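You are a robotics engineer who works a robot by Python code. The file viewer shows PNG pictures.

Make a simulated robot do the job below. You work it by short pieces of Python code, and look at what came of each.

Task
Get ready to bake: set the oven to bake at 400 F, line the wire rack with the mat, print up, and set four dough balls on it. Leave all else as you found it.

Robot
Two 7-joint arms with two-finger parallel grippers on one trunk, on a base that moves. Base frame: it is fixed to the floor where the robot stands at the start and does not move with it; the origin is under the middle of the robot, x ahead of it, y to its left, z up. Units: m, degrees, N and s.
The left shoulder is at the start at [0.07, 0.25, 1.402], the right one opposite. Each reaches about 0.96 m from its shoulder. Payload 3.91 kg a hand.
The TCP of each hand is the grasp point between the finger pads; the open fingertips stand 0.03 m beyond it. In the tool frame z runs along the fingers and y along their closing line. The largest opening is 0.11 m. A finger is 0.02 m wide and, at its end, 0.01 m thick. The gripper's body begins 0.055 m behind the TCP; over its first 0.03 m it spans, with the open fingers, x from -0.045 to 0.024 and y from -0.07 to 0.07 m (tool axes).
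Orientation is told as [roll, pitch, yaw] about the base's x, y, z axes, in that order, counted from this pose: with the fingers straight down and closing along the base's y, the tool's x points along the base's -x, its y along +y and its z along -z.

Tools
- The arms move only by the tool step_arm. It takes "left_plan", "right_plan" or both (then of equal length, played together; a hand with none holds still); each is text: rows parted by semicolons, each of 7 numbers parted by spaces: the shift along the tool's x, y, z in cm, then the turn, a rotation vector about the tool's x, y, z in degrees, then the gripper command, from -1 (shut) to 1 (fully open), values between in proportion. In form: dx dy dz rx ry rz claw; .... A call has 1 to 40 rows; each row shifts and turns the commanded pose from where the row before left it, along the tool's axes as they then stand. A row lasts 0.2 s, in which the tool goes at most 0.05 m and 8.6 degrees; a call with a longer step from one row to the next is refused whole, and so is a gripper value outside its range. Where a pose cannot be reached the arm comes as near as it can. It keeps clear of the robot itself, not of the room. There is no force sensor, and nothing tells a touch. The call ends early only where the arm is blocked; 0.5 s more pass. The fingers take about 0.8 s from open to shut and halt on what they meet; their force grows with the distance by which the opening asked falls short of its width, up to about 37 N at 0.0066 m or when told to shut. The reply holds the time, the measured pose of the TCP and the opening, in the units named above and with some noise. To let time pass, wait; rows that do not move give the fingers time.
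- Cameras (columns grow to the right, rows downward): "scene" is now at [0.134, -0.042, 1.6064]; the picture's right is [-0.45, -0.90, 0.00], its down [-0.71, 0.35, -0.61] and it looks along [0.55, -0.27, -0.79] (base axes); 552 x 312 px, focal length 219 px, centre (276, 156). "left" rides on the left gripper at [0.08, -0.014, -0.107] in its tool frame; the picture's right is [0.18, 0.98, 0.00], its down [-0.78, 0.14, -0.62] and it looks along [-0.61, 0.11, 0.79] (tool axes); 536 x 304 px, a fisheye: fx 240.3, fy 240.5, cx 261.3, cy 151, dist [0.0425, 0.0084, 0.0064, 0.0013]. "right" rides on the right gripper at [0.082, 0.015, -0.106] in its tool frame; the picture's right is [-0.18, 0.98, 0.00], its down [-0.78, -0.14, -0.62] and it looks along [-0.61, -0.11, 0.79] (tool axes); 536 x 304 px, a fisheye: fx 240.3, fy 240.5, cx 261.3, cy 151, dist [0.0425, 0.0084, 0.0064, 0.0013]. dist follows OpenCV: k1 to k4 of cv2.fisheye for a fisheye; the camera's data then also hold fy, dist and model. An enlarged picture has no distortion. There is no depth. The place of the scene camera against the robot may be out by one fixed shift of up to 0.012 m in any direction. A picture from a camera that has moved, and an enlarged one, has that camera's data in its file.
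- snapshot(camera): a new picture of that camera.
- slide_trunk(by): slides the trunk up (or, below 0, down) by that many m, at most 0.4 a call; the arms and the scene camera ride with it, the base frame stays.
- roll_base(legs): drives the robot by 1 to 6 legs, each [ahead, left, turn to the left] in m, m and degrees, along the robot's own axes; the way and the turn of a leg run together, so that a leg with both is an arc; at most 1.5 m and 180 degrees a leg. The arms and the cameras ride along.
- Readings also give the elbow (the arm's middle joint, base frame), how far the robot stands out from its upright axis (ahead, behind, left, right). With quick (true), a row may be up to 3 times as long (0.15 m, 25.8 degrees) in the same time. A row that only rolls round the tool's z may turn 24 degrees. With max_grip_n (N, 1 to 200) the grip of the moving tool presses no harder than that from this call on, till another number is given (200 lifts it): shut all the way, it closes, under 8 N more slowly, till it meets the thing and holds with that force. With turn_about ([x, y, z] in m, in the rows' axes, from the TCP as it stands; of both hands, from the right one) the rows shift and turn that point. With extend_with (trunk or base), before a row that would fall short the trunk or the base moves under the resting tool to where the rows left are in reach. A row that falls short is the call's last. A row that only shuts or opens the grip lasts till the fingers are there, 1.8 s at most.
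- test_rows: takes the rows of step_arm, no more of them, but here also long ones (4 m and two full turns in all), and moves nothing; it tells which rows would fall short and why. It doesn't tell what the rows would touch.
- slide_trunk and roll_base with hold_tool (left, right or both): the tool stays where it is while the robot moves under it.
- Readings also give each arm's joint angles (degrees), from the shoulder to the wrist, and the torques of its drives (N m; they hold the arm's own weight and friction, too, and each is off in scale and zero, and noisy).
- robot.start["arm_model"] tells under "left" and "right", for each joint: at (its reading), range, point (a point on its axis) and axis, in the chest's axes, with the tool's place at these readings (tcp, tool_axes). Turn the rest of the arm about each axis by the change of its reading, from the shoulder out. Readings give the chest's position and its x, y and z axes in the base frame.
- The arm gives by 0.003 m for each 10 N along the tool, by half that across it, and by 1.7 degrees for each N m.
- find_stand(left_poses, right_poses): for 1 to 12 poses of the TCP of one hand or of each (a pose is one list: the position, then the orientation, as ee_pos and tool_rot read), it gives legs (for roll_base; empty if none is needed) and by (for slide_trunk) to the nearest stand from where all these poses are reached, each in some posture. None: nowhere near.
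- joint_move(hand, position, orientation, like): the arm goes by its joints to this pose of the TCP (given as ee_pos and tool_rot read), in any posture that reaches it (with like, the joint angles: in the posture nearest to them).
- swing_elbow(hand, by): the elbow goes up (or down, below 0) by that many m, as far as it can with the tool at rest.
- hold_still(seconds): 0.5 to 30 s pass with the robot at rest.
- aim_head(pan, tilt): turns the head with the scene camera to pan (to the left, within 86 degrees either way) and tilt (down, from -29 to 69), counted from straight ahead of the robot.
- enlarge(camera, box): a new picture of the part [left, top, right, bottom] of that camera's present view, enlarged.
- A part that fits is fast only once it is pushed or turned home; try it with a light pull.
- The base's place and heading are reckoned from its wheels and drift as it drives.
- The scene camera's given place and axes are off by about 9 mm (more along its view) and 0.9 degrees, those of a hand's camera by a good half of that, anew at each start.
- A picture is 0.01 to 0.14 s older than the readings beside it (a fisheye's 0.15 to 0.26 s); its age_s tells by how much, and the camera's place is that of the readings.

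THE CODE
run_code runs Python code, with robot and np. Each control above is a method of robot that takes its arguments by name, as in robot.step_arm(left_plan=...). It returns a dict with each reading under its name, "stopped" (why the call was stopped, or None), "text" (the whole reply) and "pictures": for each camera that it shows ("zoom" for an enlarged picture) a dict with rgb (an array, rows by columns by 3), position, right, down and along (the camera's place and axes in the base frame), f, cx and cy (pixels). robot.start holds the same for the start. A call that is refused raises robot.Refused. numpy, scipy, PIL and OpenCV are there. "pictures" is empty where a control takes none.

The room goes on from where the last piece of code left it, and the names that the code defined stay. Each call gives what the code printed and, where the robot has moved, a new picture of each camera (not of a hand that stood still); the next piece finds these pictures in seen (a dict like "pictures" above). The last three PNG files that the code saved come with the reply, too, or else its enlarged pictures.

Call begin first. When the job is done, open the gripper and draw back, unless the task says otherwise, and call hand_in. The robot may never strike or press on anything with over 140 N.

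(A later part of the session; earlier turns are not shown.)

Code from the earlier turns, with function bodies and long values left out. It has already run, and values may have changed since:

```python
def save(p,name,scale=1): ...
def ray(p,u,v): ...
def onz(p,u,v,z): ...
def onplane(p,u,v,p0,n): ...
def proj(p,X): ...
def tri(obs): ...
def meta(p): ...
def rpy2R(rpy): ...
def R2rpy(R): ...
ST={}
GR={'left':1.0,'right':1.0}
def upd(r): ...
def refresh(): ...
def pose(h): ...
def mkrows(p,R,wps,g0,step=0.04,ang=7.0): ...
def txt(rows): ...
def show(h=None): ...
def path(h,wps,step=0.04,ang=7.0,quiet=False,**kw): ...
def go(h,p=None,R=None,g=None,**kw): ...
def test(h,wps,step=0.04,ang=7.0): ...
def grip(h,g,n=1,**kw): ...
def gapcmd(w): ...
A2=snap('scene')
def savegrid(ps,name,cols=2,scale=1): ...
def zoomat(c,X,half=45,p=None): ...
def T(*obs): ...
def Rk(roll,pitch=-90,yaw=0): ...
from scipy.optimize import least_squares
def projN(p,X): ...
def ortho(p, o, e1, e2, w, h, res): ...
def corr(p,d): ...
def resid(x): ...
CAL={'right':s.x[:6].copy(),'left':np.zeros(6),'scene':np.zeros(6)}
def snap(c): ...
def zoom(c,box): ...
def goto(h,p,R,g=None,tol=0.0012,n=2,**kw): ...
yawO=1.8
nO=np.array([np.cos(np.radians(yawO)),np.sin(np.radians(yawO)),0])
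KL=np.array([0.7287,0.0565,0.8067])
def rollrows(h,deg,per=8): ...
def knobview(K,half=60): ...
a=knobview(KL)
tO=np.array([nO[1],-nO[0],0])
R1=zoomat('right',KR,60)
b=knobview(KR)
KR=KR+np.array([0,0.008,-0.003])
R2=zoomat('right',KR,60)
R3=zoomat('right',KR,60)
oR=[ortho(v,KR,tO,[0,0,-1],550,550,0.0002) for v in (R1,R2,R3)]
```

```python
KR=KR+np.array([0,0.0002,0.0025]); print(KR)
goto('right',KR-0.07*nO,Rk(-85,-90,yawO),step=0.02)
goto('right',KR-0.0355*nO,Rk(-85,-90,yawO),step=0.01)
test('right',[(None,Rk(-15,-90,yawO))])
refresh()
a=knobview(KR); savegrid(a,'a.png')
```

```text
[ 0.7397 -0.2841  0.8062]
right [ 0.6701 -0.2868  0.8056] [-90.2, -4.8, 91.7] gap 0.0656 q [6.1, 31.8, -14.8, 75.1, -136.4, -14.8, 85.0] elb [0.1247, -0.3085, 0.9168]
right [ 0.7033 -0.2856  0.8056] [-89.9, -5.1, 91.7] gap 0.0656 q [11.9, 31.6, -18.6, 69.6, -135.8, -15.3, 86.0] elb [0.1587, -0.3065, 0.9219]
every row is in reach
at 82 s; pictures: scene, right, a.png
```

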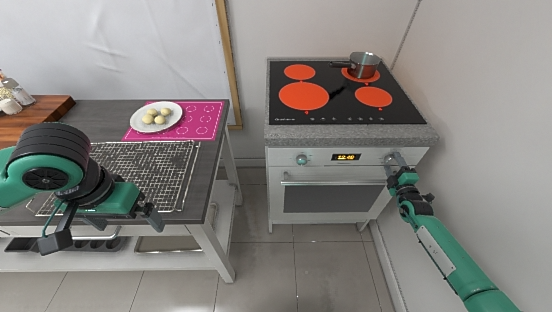

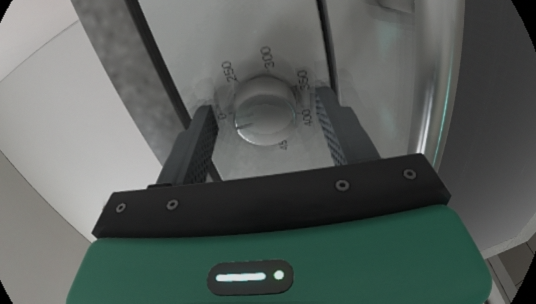

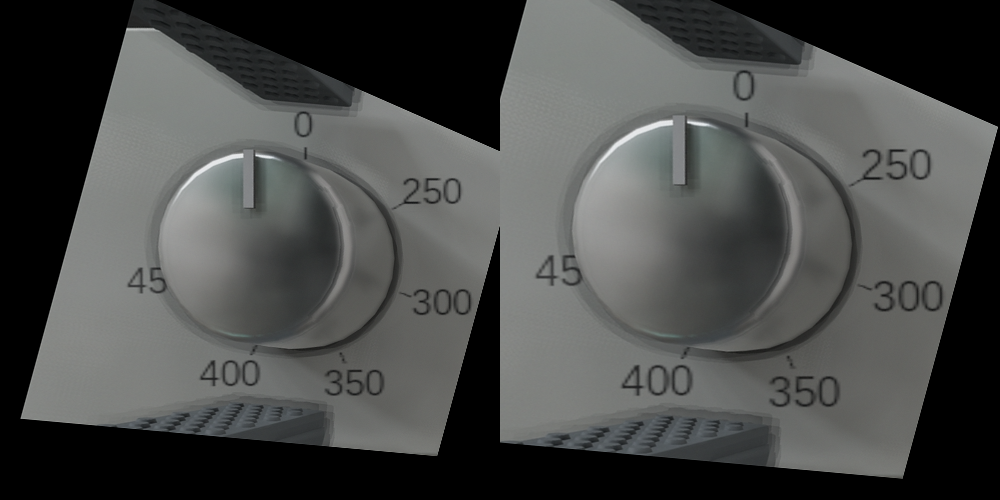

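```python
KR[2]=0.8068
outs=[]
for k in range(2):
    goto('right',KR-0.0355*nO,Rk(-85,-90,yawO))
    grip('right',-1)
    r=rollrows('right',70,7)
    grip('right',gapcmd(0.066))
    outs.append(knobview(KR)[0])
    if r['stopped']: break
savegrid(outs,'a.png')
```

```text
right [ 0.7051 -0.2852  0.8062] [-89.7, -5.1, 91.8] gap 0.0656 q [12.1, 31.5, -18.6, 69.5, -135.7, -15.2, 85.9] elb [0.1617, -0.3061, 0.9215]
gap 0.0407 None
stopped None [14.3, 16.95, 6.47, 4.27, -0.1, -1.1, 0.05]
right [ 0.704  -0.2835  0.8061] [-90.3, -75.0, 92.2] gap 0.0407 q [15.6, 37.7, -31.4, 69.3, -113.7, -21.8, 143.3] elb [0.1703, -0.3374, 0.9473]
gap 0.0657 None
right [ 0.7035 -0.2846  0.8074] [-89.9, -4.9, 91.9] gap 0.0657 q [11.9, 31.5, -18.6, 69.8, -136.1, -15.2, 86.1] elb [0.1574, -0.3029, 0.9204]
gap 0.0407 None
stopped None [16.71, 15.14, 7.91, 6.46, -0.17, -1.68, -0.19]
right [ 0.7027 -0.2847  0.8057] [-88.5, -75.3, 90.3] gap 0.0407 q [14.8, 37.2, -29.6, 70.1, -113.8, -20.4, 142.6] elb [0.1696, -0.3354, 0.9456]
gap 0.0664 None
at 94 s; pictures: scene, right, a.png
```

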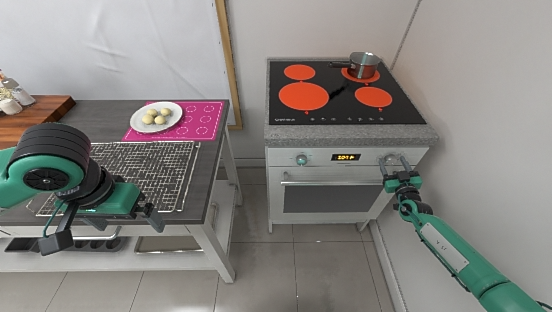

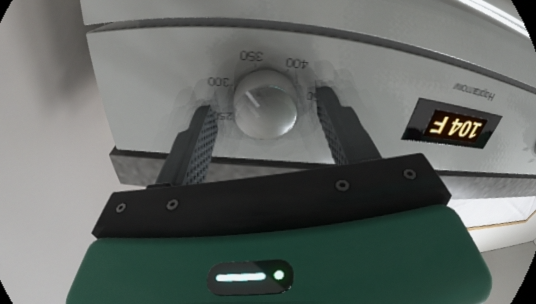

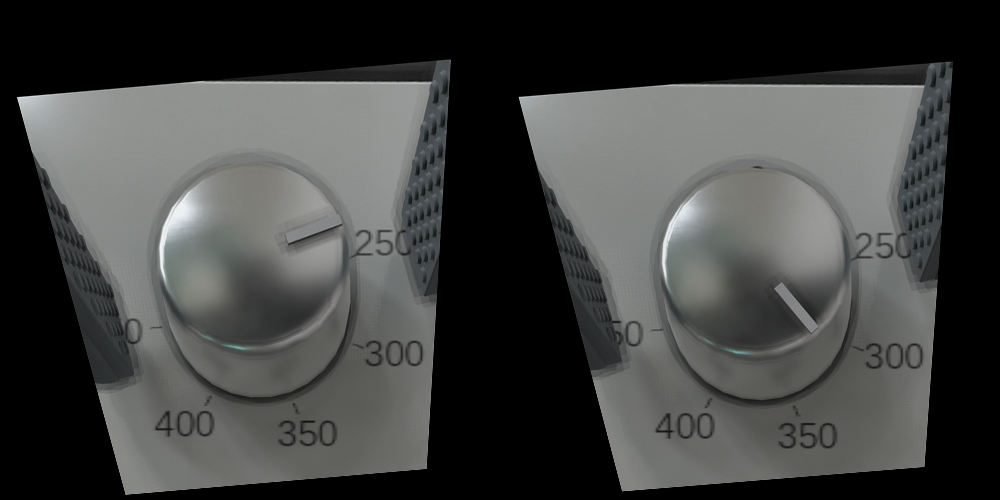

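```python
goto('right',KR-0.0355*nO,Rk(-85,-90,yawO))
grip('right',-1)
r=rollrows('right',70,7)
grip('right',gapcmd(0.066))
go('right',KR-0.12*nO,Rk(-15,-90,yawO),step=0.02)
go('right',KR-0.14*nO+[0,0.03,0.05],Rk(-15,-80,yawO)); refresh()
z=zoomat('right',KR,50)
a=ortho(z,KR,tO,[0,0,-1],1000,1000,0.0001)
save({'rgb':a},'a.png')
save(zoom('scene',[280,140,410,190]),'b.png',2)
```

```text
right [ 0.7037 -0.2859  0.8062] [-90.4, -4.9, 92.0] gap 0.0664 q [12.4, 32.3, -20.2, 69.1, -134.0, -16.6, 85.2] elb [0.1593, -0.308, 0.9218]
gap 0.0407 None
stopped None [14.79, 16.3, 6.78, 4.54, -0.1, -1.13, -0.12]
right [ 0.7038 -0.284   0.8058] [-89.8, -74.9, 91.2] gap 0.0407 q [15.6, 37.7, -31.5, 69.5, -112.0, -21.9, 141.7] elb [0.1744, -0.3389, 0.9456]
gap 0.0657 None
right [ 0.6189 -0.2867  0.8062] [-91.3, -74.9, 93.1] gap 0.0657 q [0.9, 41.5, -23.9, 82.9, -109.2, -23.5, 136.9] elb [0.0927, -0.3574, 0.9476]
right [ 0.6007 -0.2597  0.8578] [-55.2, -72.0, 58.3] gap 0.0657 q [-2.0, 48.7, -23.5, 100.4, -49.4, -21.5, 82.2] elb [0.0754, -0.3959, 0.9836]
at 104 s; pictures: scene, right, a.png, b.png
```

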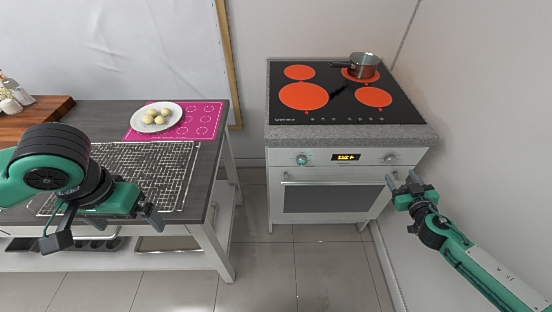

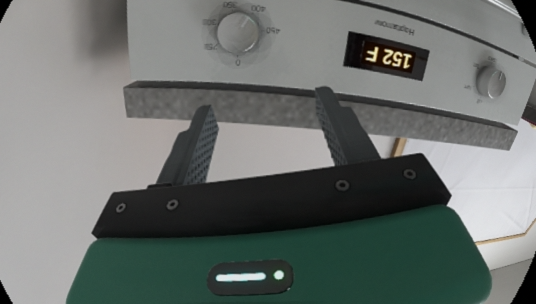

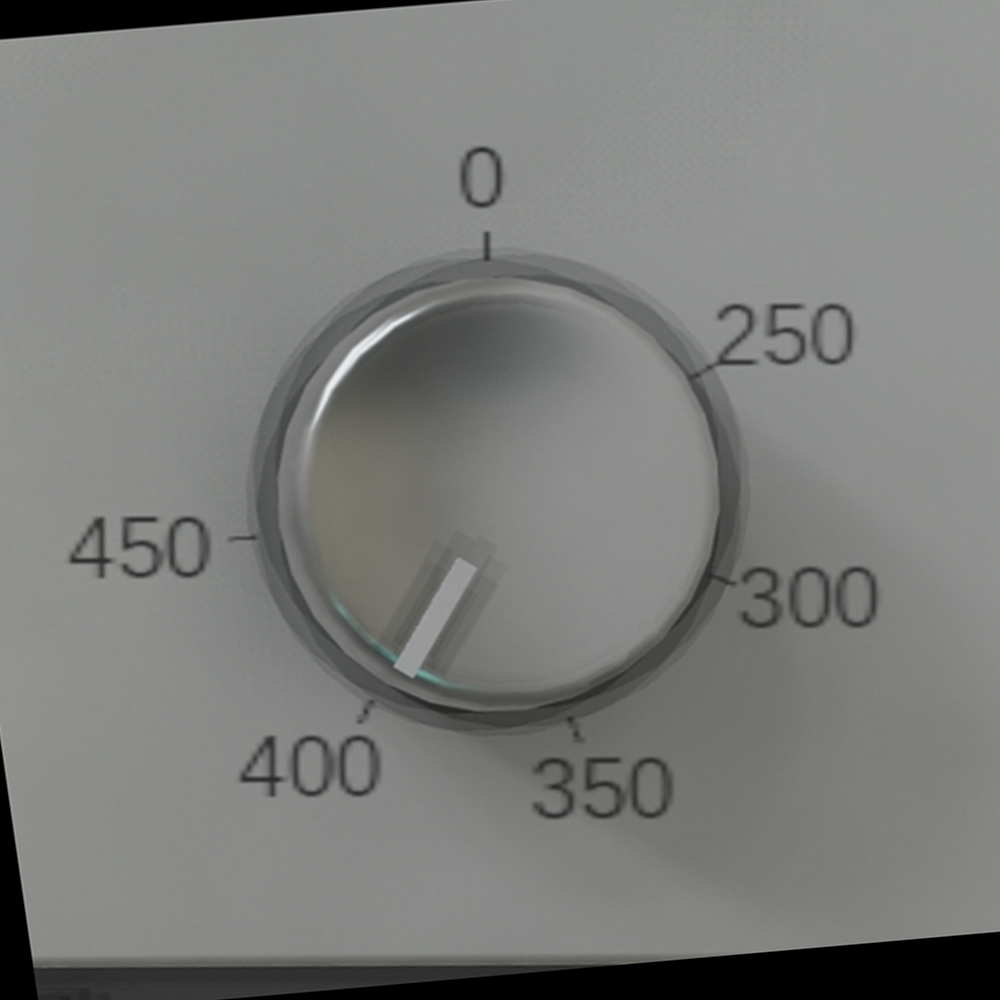

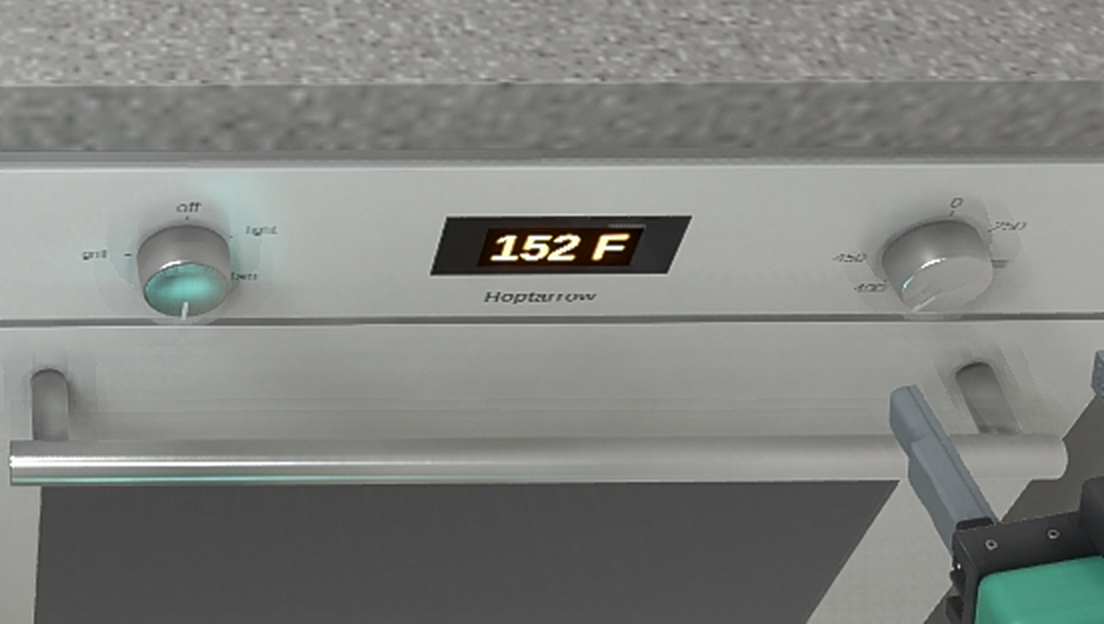

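```python
path('right',[([0.50,-0.20,0.90],Rk(0,-60,0)),([0.42,-0.16,1.03],Rk(0,-10,0))])
upd(robot.slide_trunk(by=0.15)); show()
print(ST['stands out'])
```

```text
STOPPED stopped in row 7 (right hand): the arm was blocked; the commanded pose is now the measured one
right [ 0.4948 -0.1944  0.9107] [0.0, -56.6, 0.2] gap 0.0657 q [-1.2, 65.4, -32.7, 129.1, -3.7, -51.8, 71.6] elb [0.0807, -0.4604, 1.0785]
left [0.3588 0.4435 1.1778] [0.0, 0.2, -0.1] gap 0.11 q [37.9, 66.8, -39.4, 141.7, 79.2, -104.7, 64.9] elb [0.1882, 0.7629, 1.2807]
right [ 0.4941 -0.1947  1.0603] [-0.2, -56.7, 0.3] gap 0.0657 q [-1.1, 65.6, -32.7, 129.2, -3.7, -51.7, 71.7] elb [0.082, -0.4639, 1.2296]
[0.526, 0.29, 0.693, 0.694]
at 108 s; pictures: scene, right, left
```

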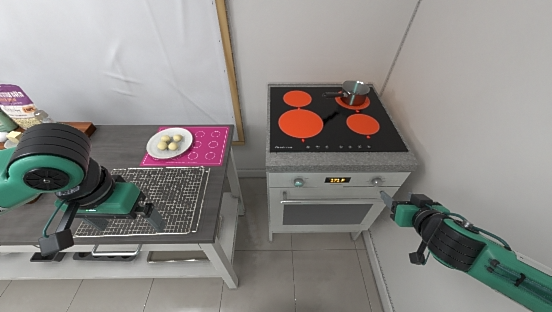

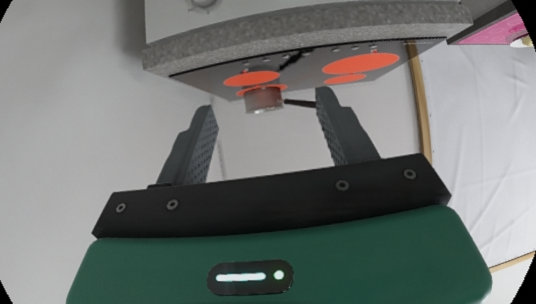

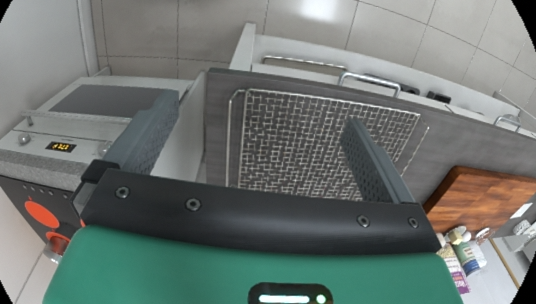

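```python
r=upd(robot.roll_base(legs=[[0,0.45,0]])); print(r['text'])
upd(robot.aim_head(pan=0,tilt=52))
B1=snap('scene'); save(B1,'a.png',2)
```

```text
t: 110.8
left_ee_pos: [0.3587, 0.8934, 1.1766]
left_tool_rot: [0.3, 0.2, 0.2]
left_finger_gap: 0.11
left_joint angles: [38.0, 66.9, -39.4, 141.7, 79.3, -104.7, 64.8]
left_joint torques: [15.93, 13.58, 5.12, 2.03, -0.07, -0.08, -0.05]
left_elbow: [0.1834, 1.2127, 1.2792]
right_ee_pos: [0.4987, 0.2547, 1.0601]
right_tool_rot: [0.3, -56.6, 0.4]
right_finger_gap: 0.0657
right_joint angles: [-1.1, 65.6, -32.7, 129.2, -3.6, -51.7, 71.7]
right_joint torques: [7.21, 15.8, 5.45, 4.49, -0.55, 0.25, -0.05]
right_elbow: [0.0904, -0.0097, 1.2257]
trunk travel left (down, up): [-0.838, 0.102]
robot x, y, heading: [-0.0005, 0.5956, 0.4]
stands out: [0.526, 0.29, 0.69, 0.697]
chest position: [0.0048, 0.5949, 1.4021]
chest axes: [[1.0, 0.0043, -0.0022], [-0.0043, 1.0, 0.002], [0.0022, -0.002, 1.0]]
head pan, tilt: [0.0, 47.9]
at 112 s; pictures: scene, right, left, a.png
```

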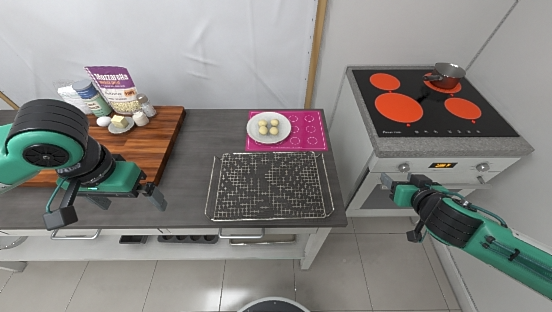

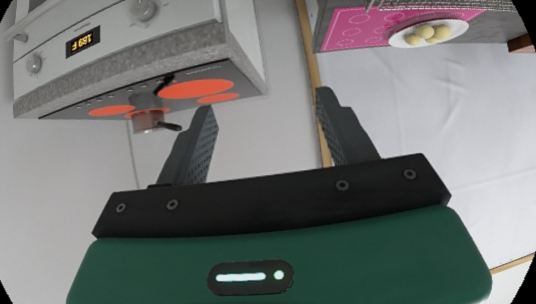

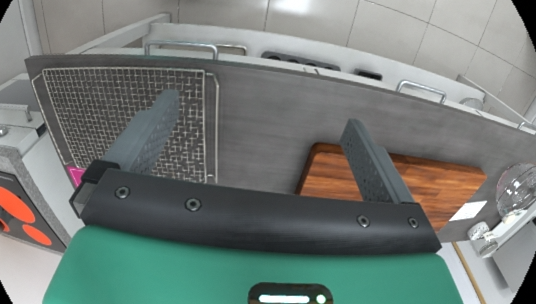

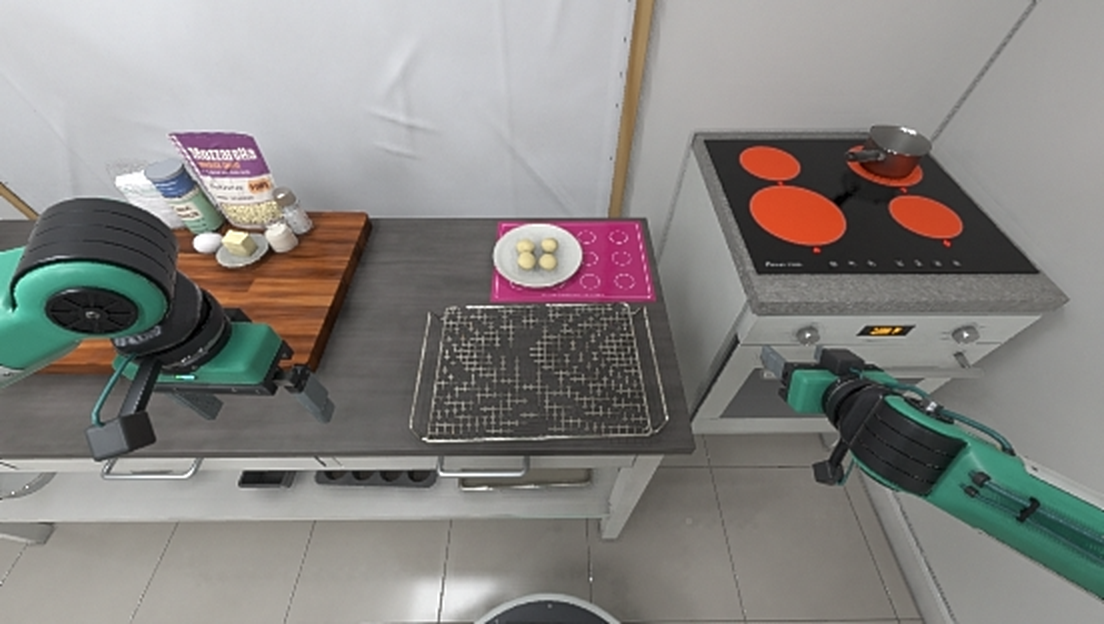

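```python
class Stop(Exception): pass
def path(h,wps,step=0.04,ang=7.0,quiet=False,soft=False,**kw):
    p,R=pose(h); rows,g=mkrows(p,R,wps,GR[h],step,ang); r=None
    for i in range(0,len(rows),40):
        r=upd(robot.step_arm(**{h+'_plan':txt(rows[i:i+40])},**kw))
        GR[h]=rows[i:i+40][-1][6]
        if r['stopped']:
            print('STOPPED',r['stopped']); show(h)
            if soft: return r
            raise Stop(r['stopped'])
    if not quiet: show(h)
    return r
M1=zoom('scene',[232,100,340,160]); save(M1,'a.png',2)
M2=zoom('scene',[195,140,355,235]); save(M2,'b.png',2)
for name,a,b in [('table BR',(467,251),(648,219)),('mat FL',(281,333),(491,302)),('mat FR',(443,333),(655,301)),('mat BR',(459,253),(640,221)),('table FR',(428,481),(694,449))]:
    print(name,tri([(A2,a[0]/2,a[1]/2),(B1,b[0]/2,b[1]/2)]))
```

```text
table BR (array([1.0046, 0.3629, 0.8896]), [0.002682274071348056, 0.0026822740713483106])
mat FL (array([0.7451, 0.7328, 0.8785]), [0.0034639587392751104, 0.0034639587392752305])
mat FR (array([0.7417, 0.3814, 0.8851]), [0.0014973446269219122, 0.0014973446269219014])
mat BR (array([1.    , 0.383 , 0.8869]), [0.0026588090101341637, 0.0026588090101341325])
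table FR (array([0.4263, 0.3571, 0.8744]), [0.00398904176388185, 0.003989041763881808])
at 112 s; pictures: a.png, b.png
```

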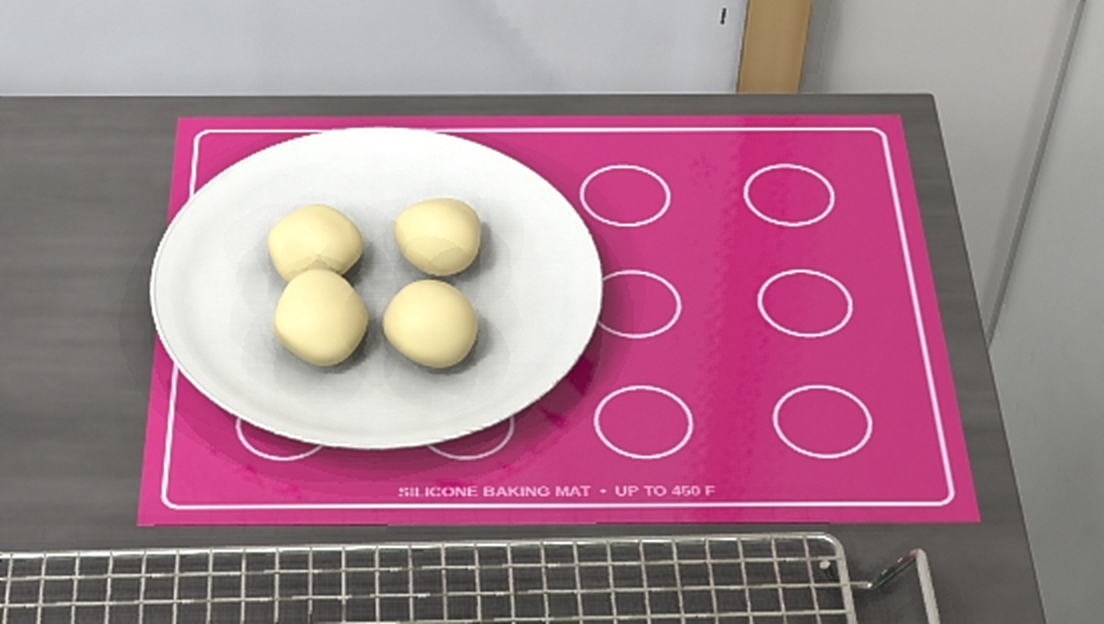

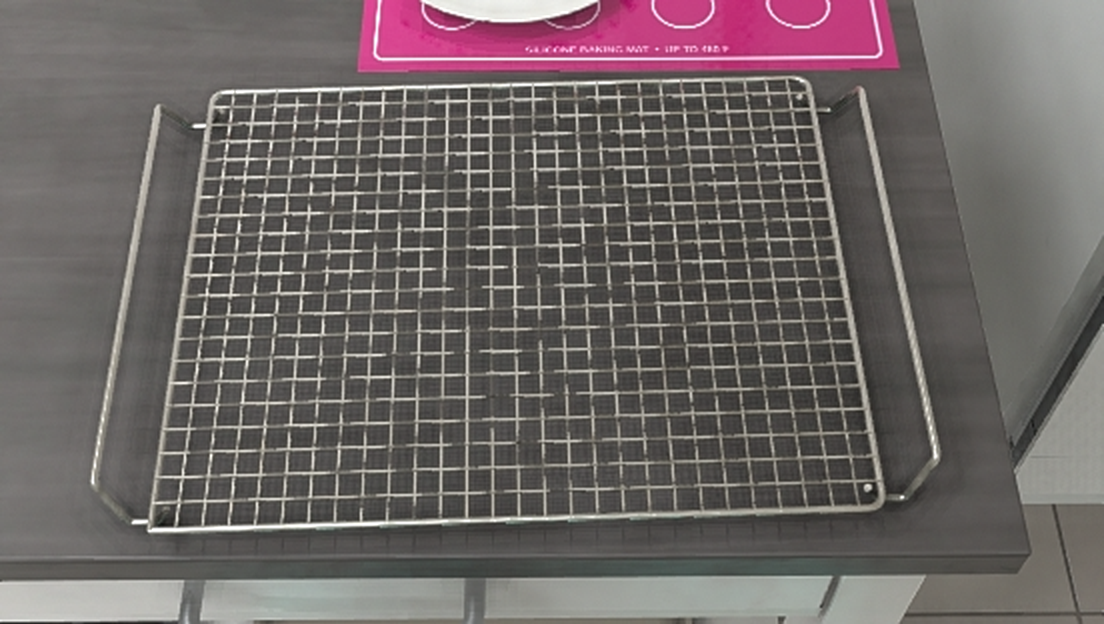

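```python
print(ST['stands out'])
wp=[([0.55,0.40,1.08],Rk(0,-30,0)),([0.72,0.48,1.04],Rk(0,-25,0))]
test('right',wp); path('right',wp); refresh()
V1=snap('right'); save(V1,'a.png',2)
```

```text
[0.526, 0.29, 0.692, 0.695]
every row is in reach
right [0.7185 0.4794 1.0428] [-0.2, -25.1, 0.3] gap 0.0657 q [46.5, 18.3, -49.1, 82.4, 27.8, -84.3, 42.3] elb [0.3621, 0.2374, 1.1501]
at 115 s; pictures: scene, right, a.png
```

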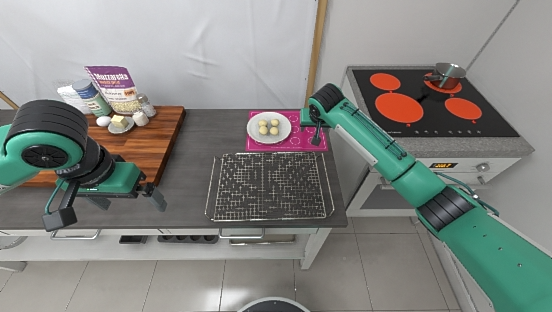

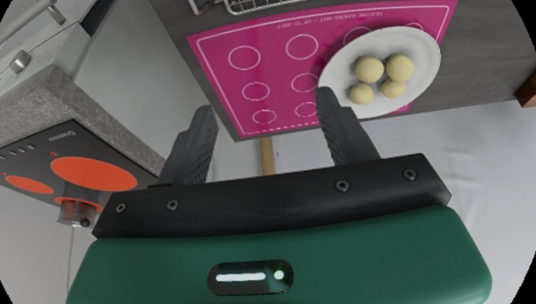

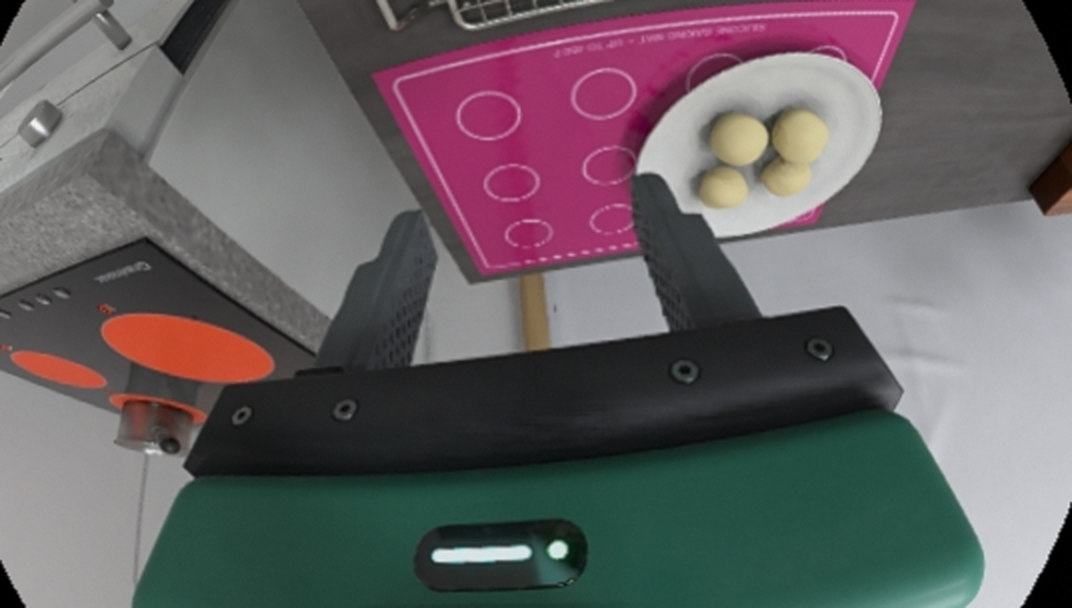

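```python
MC=np.array([0.80,0.47,0.885])
VR=[zoomat('right',MC,110)]; VRf=[V1]
for p,R in [([0.78,0.60,1.02],Rk(0,-10,-10)),([0.76,0.36,1.03],Rk(0,-10,35)),([0.80,0.48,0.99],Rk(0,-10,0)),([0.70,0.50,0.97],Rk(0,-25,0))]:
    go('right',p,R,g=1); refresh(); VRf.append(snap('right')); VR.append(zoomat('right',MC,110,VRf[-1]))
def top(p,c,w=600,h=600,res=0.0005): return ortho(p,c,[0,-1,0],[-1,0,0],w,h,res)
savegrid([top(v,MC,500,500) for v in VR],'a.png',cols=3)
savegrid(VRf,'b.png',cols=2)
```

```text
right [0.781  0.5995 1.0206] [0.1, -9.9, -10.0] gap 0.11 q [61.5, -7.5, -47.1, 36.0, 30.1, -82.2, 43.0] elb [0.4259, 0.4156, 1.2292]
right [0.7572 0.3595 1.0277] [-0.3, -10.0, 34.9] gap 0.11 q [53.8, 23.3, -45.8, 62.5, 49.7, -85.7, -10.9] elb [0.385, 0.2026, 1.1947]
right [0.7988 0.4804 0.9911] [0.0, -10.0, 0.2] gap 0.11 q [58.5, 4.0, -46.1, 40.7, 35.4, -79.0, 25.0] elb [0.4198, 0.3355, 1.2073]
right [0.7017 0.4977 0.971 ] [0.0, -24.8, 0.0] gap 0.11 q [41.4, 15.9, -50.6, 78.6, 23.0, -78.2, 43.8] elb [0.3403, 0.2575, 1.1166]
at 124 s; pictures: scene, right, a.png, b.png
```

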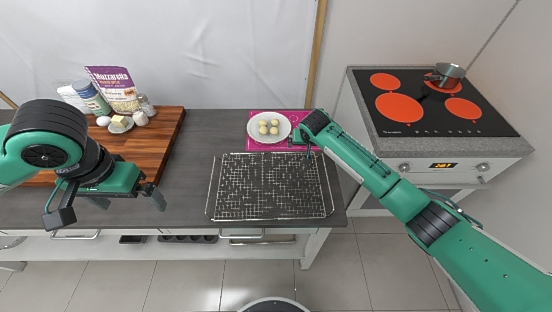

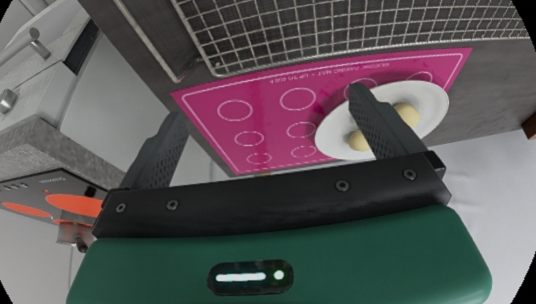

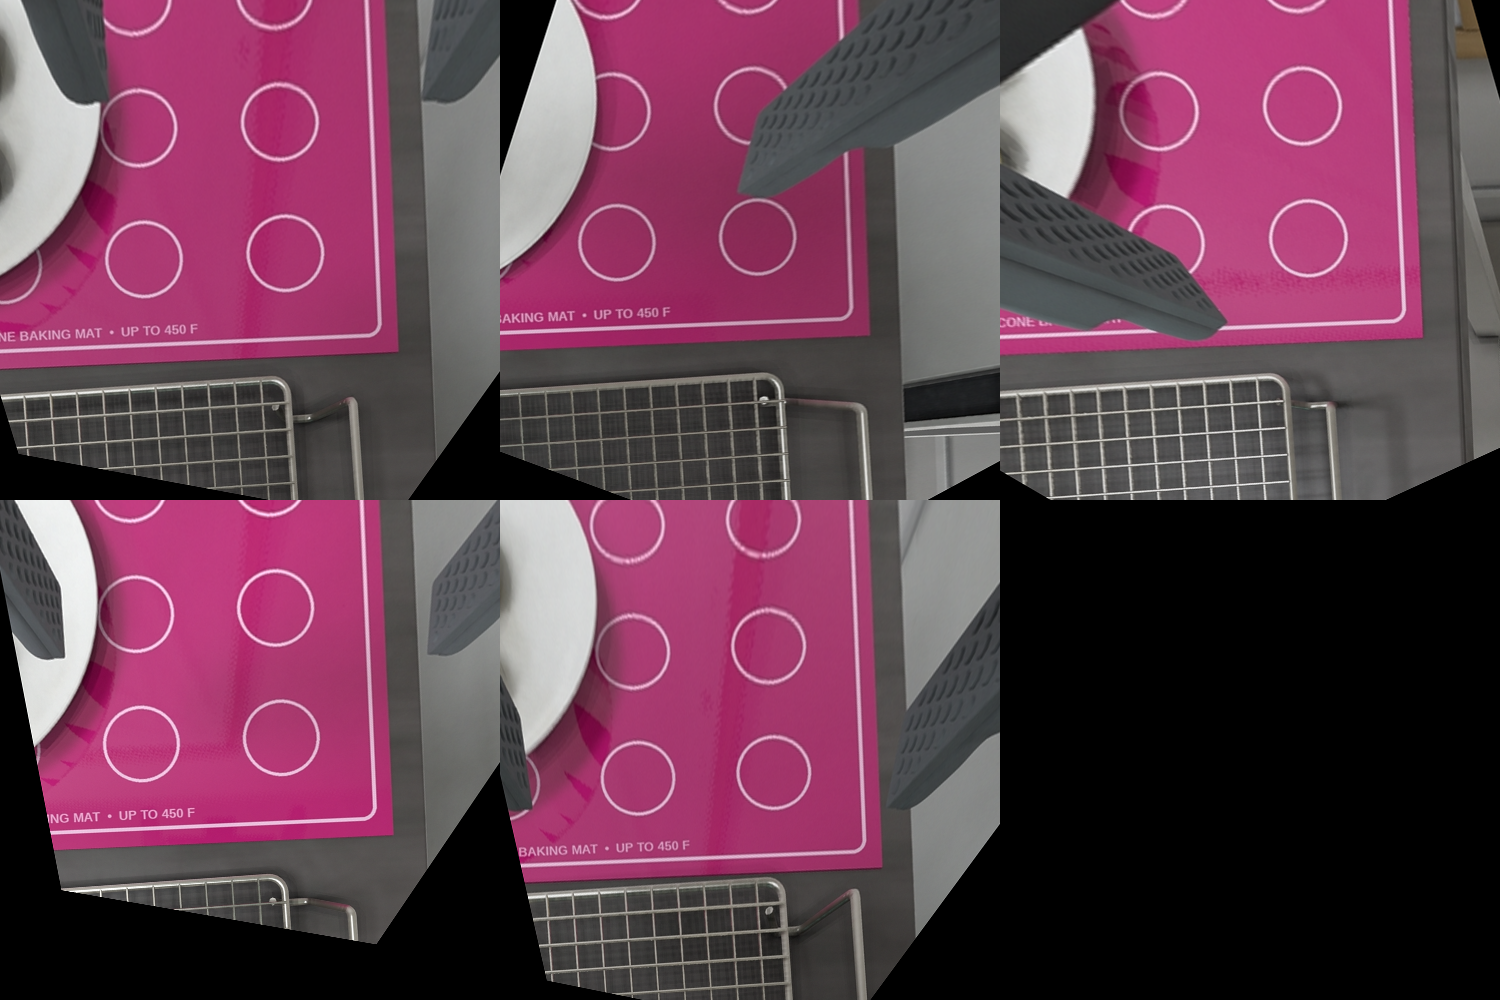

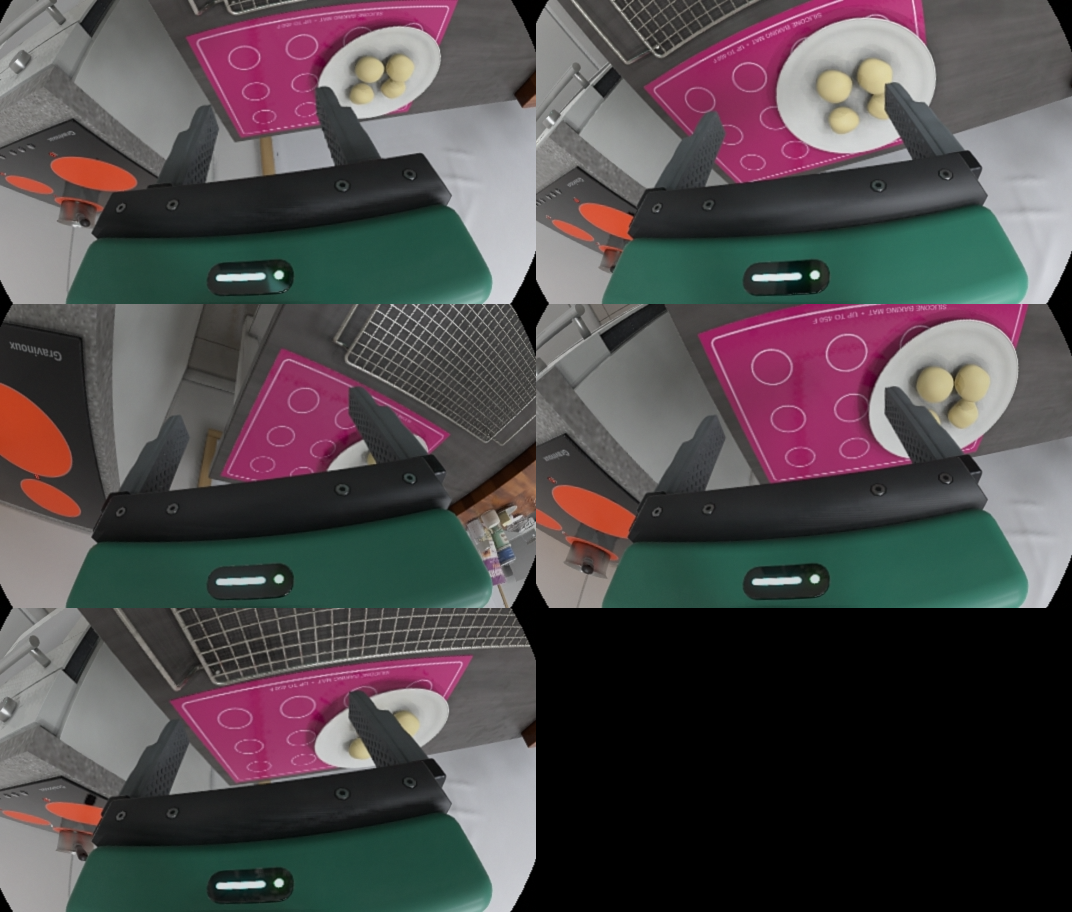

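```python
def o2w(c,i,j,w=500,h=500,res=0.0005): return np.array(c)+res*np.array([-(j-h/2),-(i-w/2),0])
def triW(obs):
    A=np.zeros((3,3));b=np.zeros(3);rs=[]
    for p,X in obs:
        o=np.array(p['position']); d=X-o; d=d/np.linalg.norm(d);M=np.eye(3)-np.outer(d,d);A+=M;b+=M@o;rs.append((o,M))
    X=np.linalg.solve(A,b); return X,np.round([np.linalg.norm(M@(X-o)) for o,M in rs],4)
F={'ring11':[(285,253),(257.5,236.5),(308,237.5),(281,238),(274,272.5)],
'ring12':[(144,259),(117,242),None,(141,243.5),(138,278)],
'ring21':[(280,122),None,(302.5,106),(275.5,108),(269,146)],
'corner':[(398,351),(370,335),(423,337),(393,335),(382,367)],
'rackknob':[(275,407),(264,400),None,(272,401),(269,411)],
'handle':[(352,400),(362,405),(333,405),(352,407),(354,391)],
'rackcorner':[(283,381),(277,377),(283,378),(281,378),(278,383)]}
for k,v in F.items(): print(k,triW([(VR[i],o2w(MC,*q)) for i,q in enumerate(v) if q]))
```

```text
ring11 (array([0.8171, 0.4508, 0.8638]), array([0.0016, 0.0007, 0.0012, 0.0004, 0.0005]))
ring12 (array([0.8146, 0.5278, 0.8626]), array([0.0012, 0.0004, 0.0006, 0.0007]))
ring21 (array([0.8875, 0.4536, 0.8648]), array([0.0015, 0.001 , 0.0004, 0.0008]))
corner (array([0.7635, 0.3889, 0.8634]), array([0.0015, 0.0007, 0.0008, 0.0004, 0.0005]))
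rackknob (array([0.7257, 0.4575, 0.8773]), array([0.001 , 0.0004, 0.0006, 0.0007]))
handle (array([0.7205, 0.423 , 0.895 ]), array([0.0013, 0.0006, 0.0007, 0.0005, 0.0007]))
rackcorner (array([0.7365, 0.4543, 0.8822]), array([0.0013, 0.0006, 0.0007, 0.0003, 0.0008]))
at 124 s; pictures: none, as the robot has not moved
```

```python
W={k:triW([(VR[i],o2w(MC,*q)) for i,q in enumerate(v) if q])[0] for k,v in F.items()}
ZM=0.8635
for k in('ring11','ring12','ring21','corner'): W[k][2]=ZM
ob=[(M1,'ring11',(822,421)),(M1,'ring12',(643,422)),(M1,'ring21',(805,303)),(M1,'corner',(980,521)),(M1,'rackknob',(824,565)),(M1,'handle',(919,552))]
def rs(d):
    out=[]
    for p,k,uv in ob: out+=list((proj(corr(p,d),W[k])-np.array(uv)/2)/1.5)
    return np.r_[out,d[:3]/0.008,d[3:]/0.012]
s=least_squares(rs,np.zeros(6)); print(s.x[:3],np.degrees(s.x[3:]),s.fun)
CAL['scene']=s.x.copy()
M1c=corr(M1,s.x);M2c=corr(M2,s.x)
for k,uv in dict(matFL=(138,525),matBL=(178,117),matBR=(900,114),matFR=(980,521),tabBR=(933,94),tabB=(0,96)).items(): print(k,onz(M1c,uv[0]/2,uv[1]/2,ZM))
for k,uv in dict(rackFL=(148,532),rackBL=(211,92),rackBR=(806,77),rackFR=(886,508)).items(): print(k,onz(M2c,uv[0]/2,uv[1]/2,0.882))
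for k,uv in dict(tabFR=(1030,553),tabF=(0,560)).items(): print(k,onz(M2c,uv[0]/2,uv[1]/2,ZM))
path('right',[([0.60,0.33,1.08],Rk(0,-20,0))])
wp=[([0.55,0.85,1.10],Rk(0,-10,0)),([0.72,0.72,1.04],Rk(0,-15,0))]
test('left',wp); path('left',wp); refresh()
save(snap('left'),'a.png',2)
```

```text
[ 0.0002 -0.0052  0.0123] [-0.2901 -0.6656 -0.8931] [-0.3041  0.1223  1.0012  0.1137 -0.5979  1.1052 -0.9998 -0.8405  0.7782
  0.1158  0.0765 -0.6002  0.0198 -0.6458  1.5398 -0.4219 -0.9681 -1.299 ]
matFL [0.7511 0.7446 0.8635]
matBL [1.0107 0.7533 0.8635]
matBR [1.0218 0.3961 0.8635]
matFR [0.7621 0.3878 0.8635]
tabBR [1.0373 0.3781 0.8635]
tabB [1.0242 0.8436 0.8635]
rackFL [0.4298 0.8155 0.882 ]
rackBL [0.7168 0.8326 0.882 ]
rackBR [0.7384 0.4536 0.882 ]
rackFR [0.4519 0.4353 0.882 ]
tabFR [0.4369 0.3588 0.8635]
tabF [0.42   0.8951 0.8635]
right [0.5987 0.3316 1.0788] [0.1, -20.4, 0.0] gap 0.11 q [34.4, 40.8, -38.0, 109.3, 40.5, -93.0, 41.3] elb [0.2627, 0.0978, 1.1573]
every row is in reach
left [0.7209 0.7158 1.0387] [0.0, -14.9, 0.1] gap 0.11 q [56.0, 19.2, -59.7, 74.8, 43.9, -85.6, 44.5] elb [0.3956, 0.9623, 1.1959]
at 130 s; pictures: scene, right, left, a.png
```

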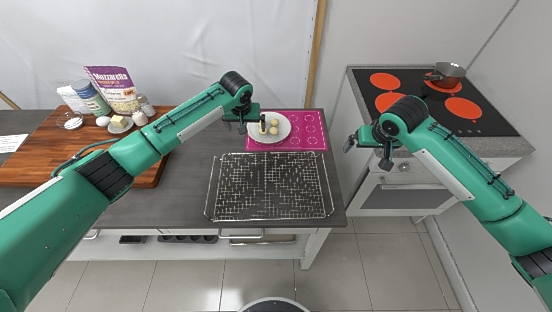

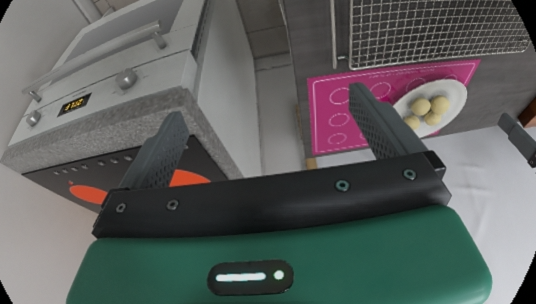

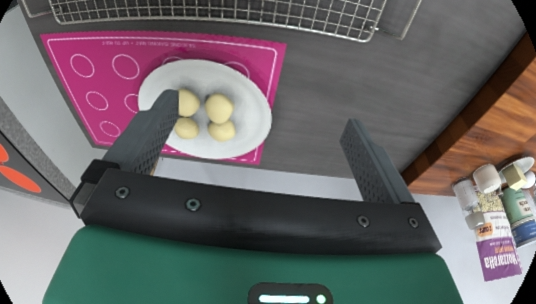

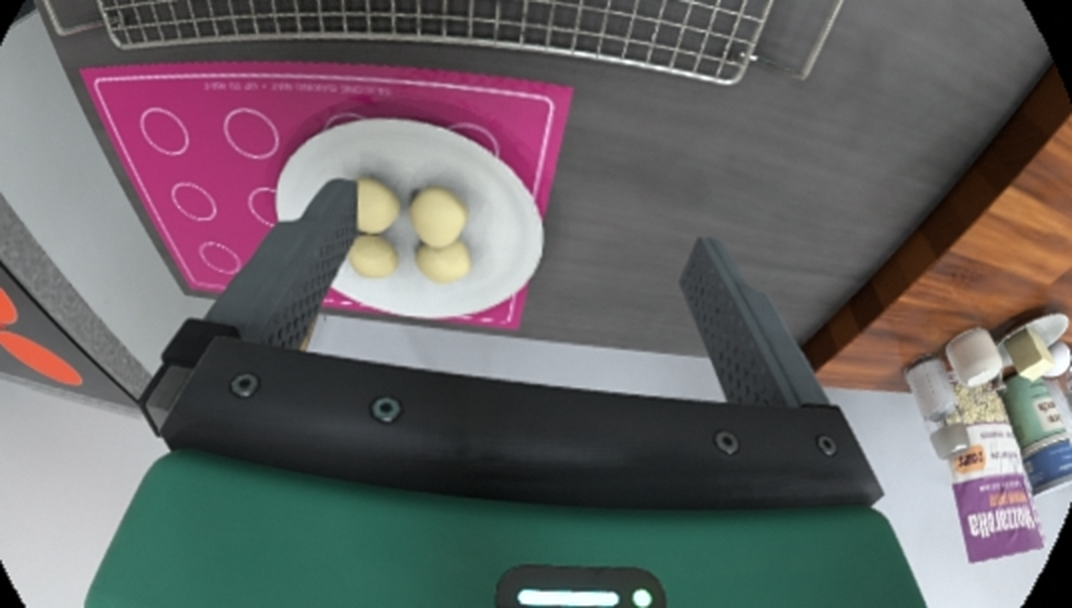

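```python
PC=np.array([0.83,0.66,ZM])
VLf=[snap('left')]; VL=[zoomat('left',PC,110,VLf[-1])]
for p,R in [([0.78,0.66,1.01],Rk(0,-10,0)),([0.78,0.76,1.00],Rk(0,-10,-45)),([0.77,0.62,1.02],Rk(0,-15,35)),([0.70,0.66,0.98],Rk(0,-30,0)),([0.80,0.80,0.99],Rk(0,-10,-75))]:
    t=test('left',[(p,R)])
    if 'every row' not in t['text']: continue
    go('left',p,R,g=1); refresh(); VLf.append(snap('left')); VL.append(zoomat('left',PC,110,VLf[-1]))
savegrid([top(v,PC+[0.03,0,0],500,500,0.0006) for v in VL],'a.png',cols=3)
savegrid(VLf,'b.png',cols=2)
```

```text
every row is in reach
left [0.7784 0.6613 1.0124] [0.0, -10.2, -0.5] gap 0.11 q [62.1, 4.1, -59.9, 46.4, 45.5, -80.1, 35.0] elb [0.4287, 0.8624, 1.2225]
every row is in reach
left [0.7793 0.7621 0.9991] [0.2, -9.9, -44.9] gap 0.11 q [60.7, 15.3, -59.0, 49.7, 57.3, -77.7, -18.1] elb [0.415, 0.9368, 1.2184]
every row is in reach
left [0.7692 0.6177 1.0212] [0.1, -15.1, 35.0] gap 0.11 q [61.2, -3.2, -57.1, 44.4, 31.5, -85.9, 74.0] elb [0.4252, 0.8141, 1.222]
every row is in reach
left [0.7004 0.6608 0.9795] [0.0, -29.7, 0.0] gap 0.11 q [50.2, 17.6, -67.9, 79.5, 26.7, -72.7, 58.0] elb [0.3726, 0.9527, 1.1586]
every row is in reach
left [0.7993 0.7991 0.9901] [0.3, -10.4, -75.0] gap 0.11 q [66.9, 13.6, -68.3, 33.6, 73.5, -73.8, -59.3] elb [0.4329, 0.9261, 1.2566]
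at 144 s; pictures: scene, left, a.png, b.png
```

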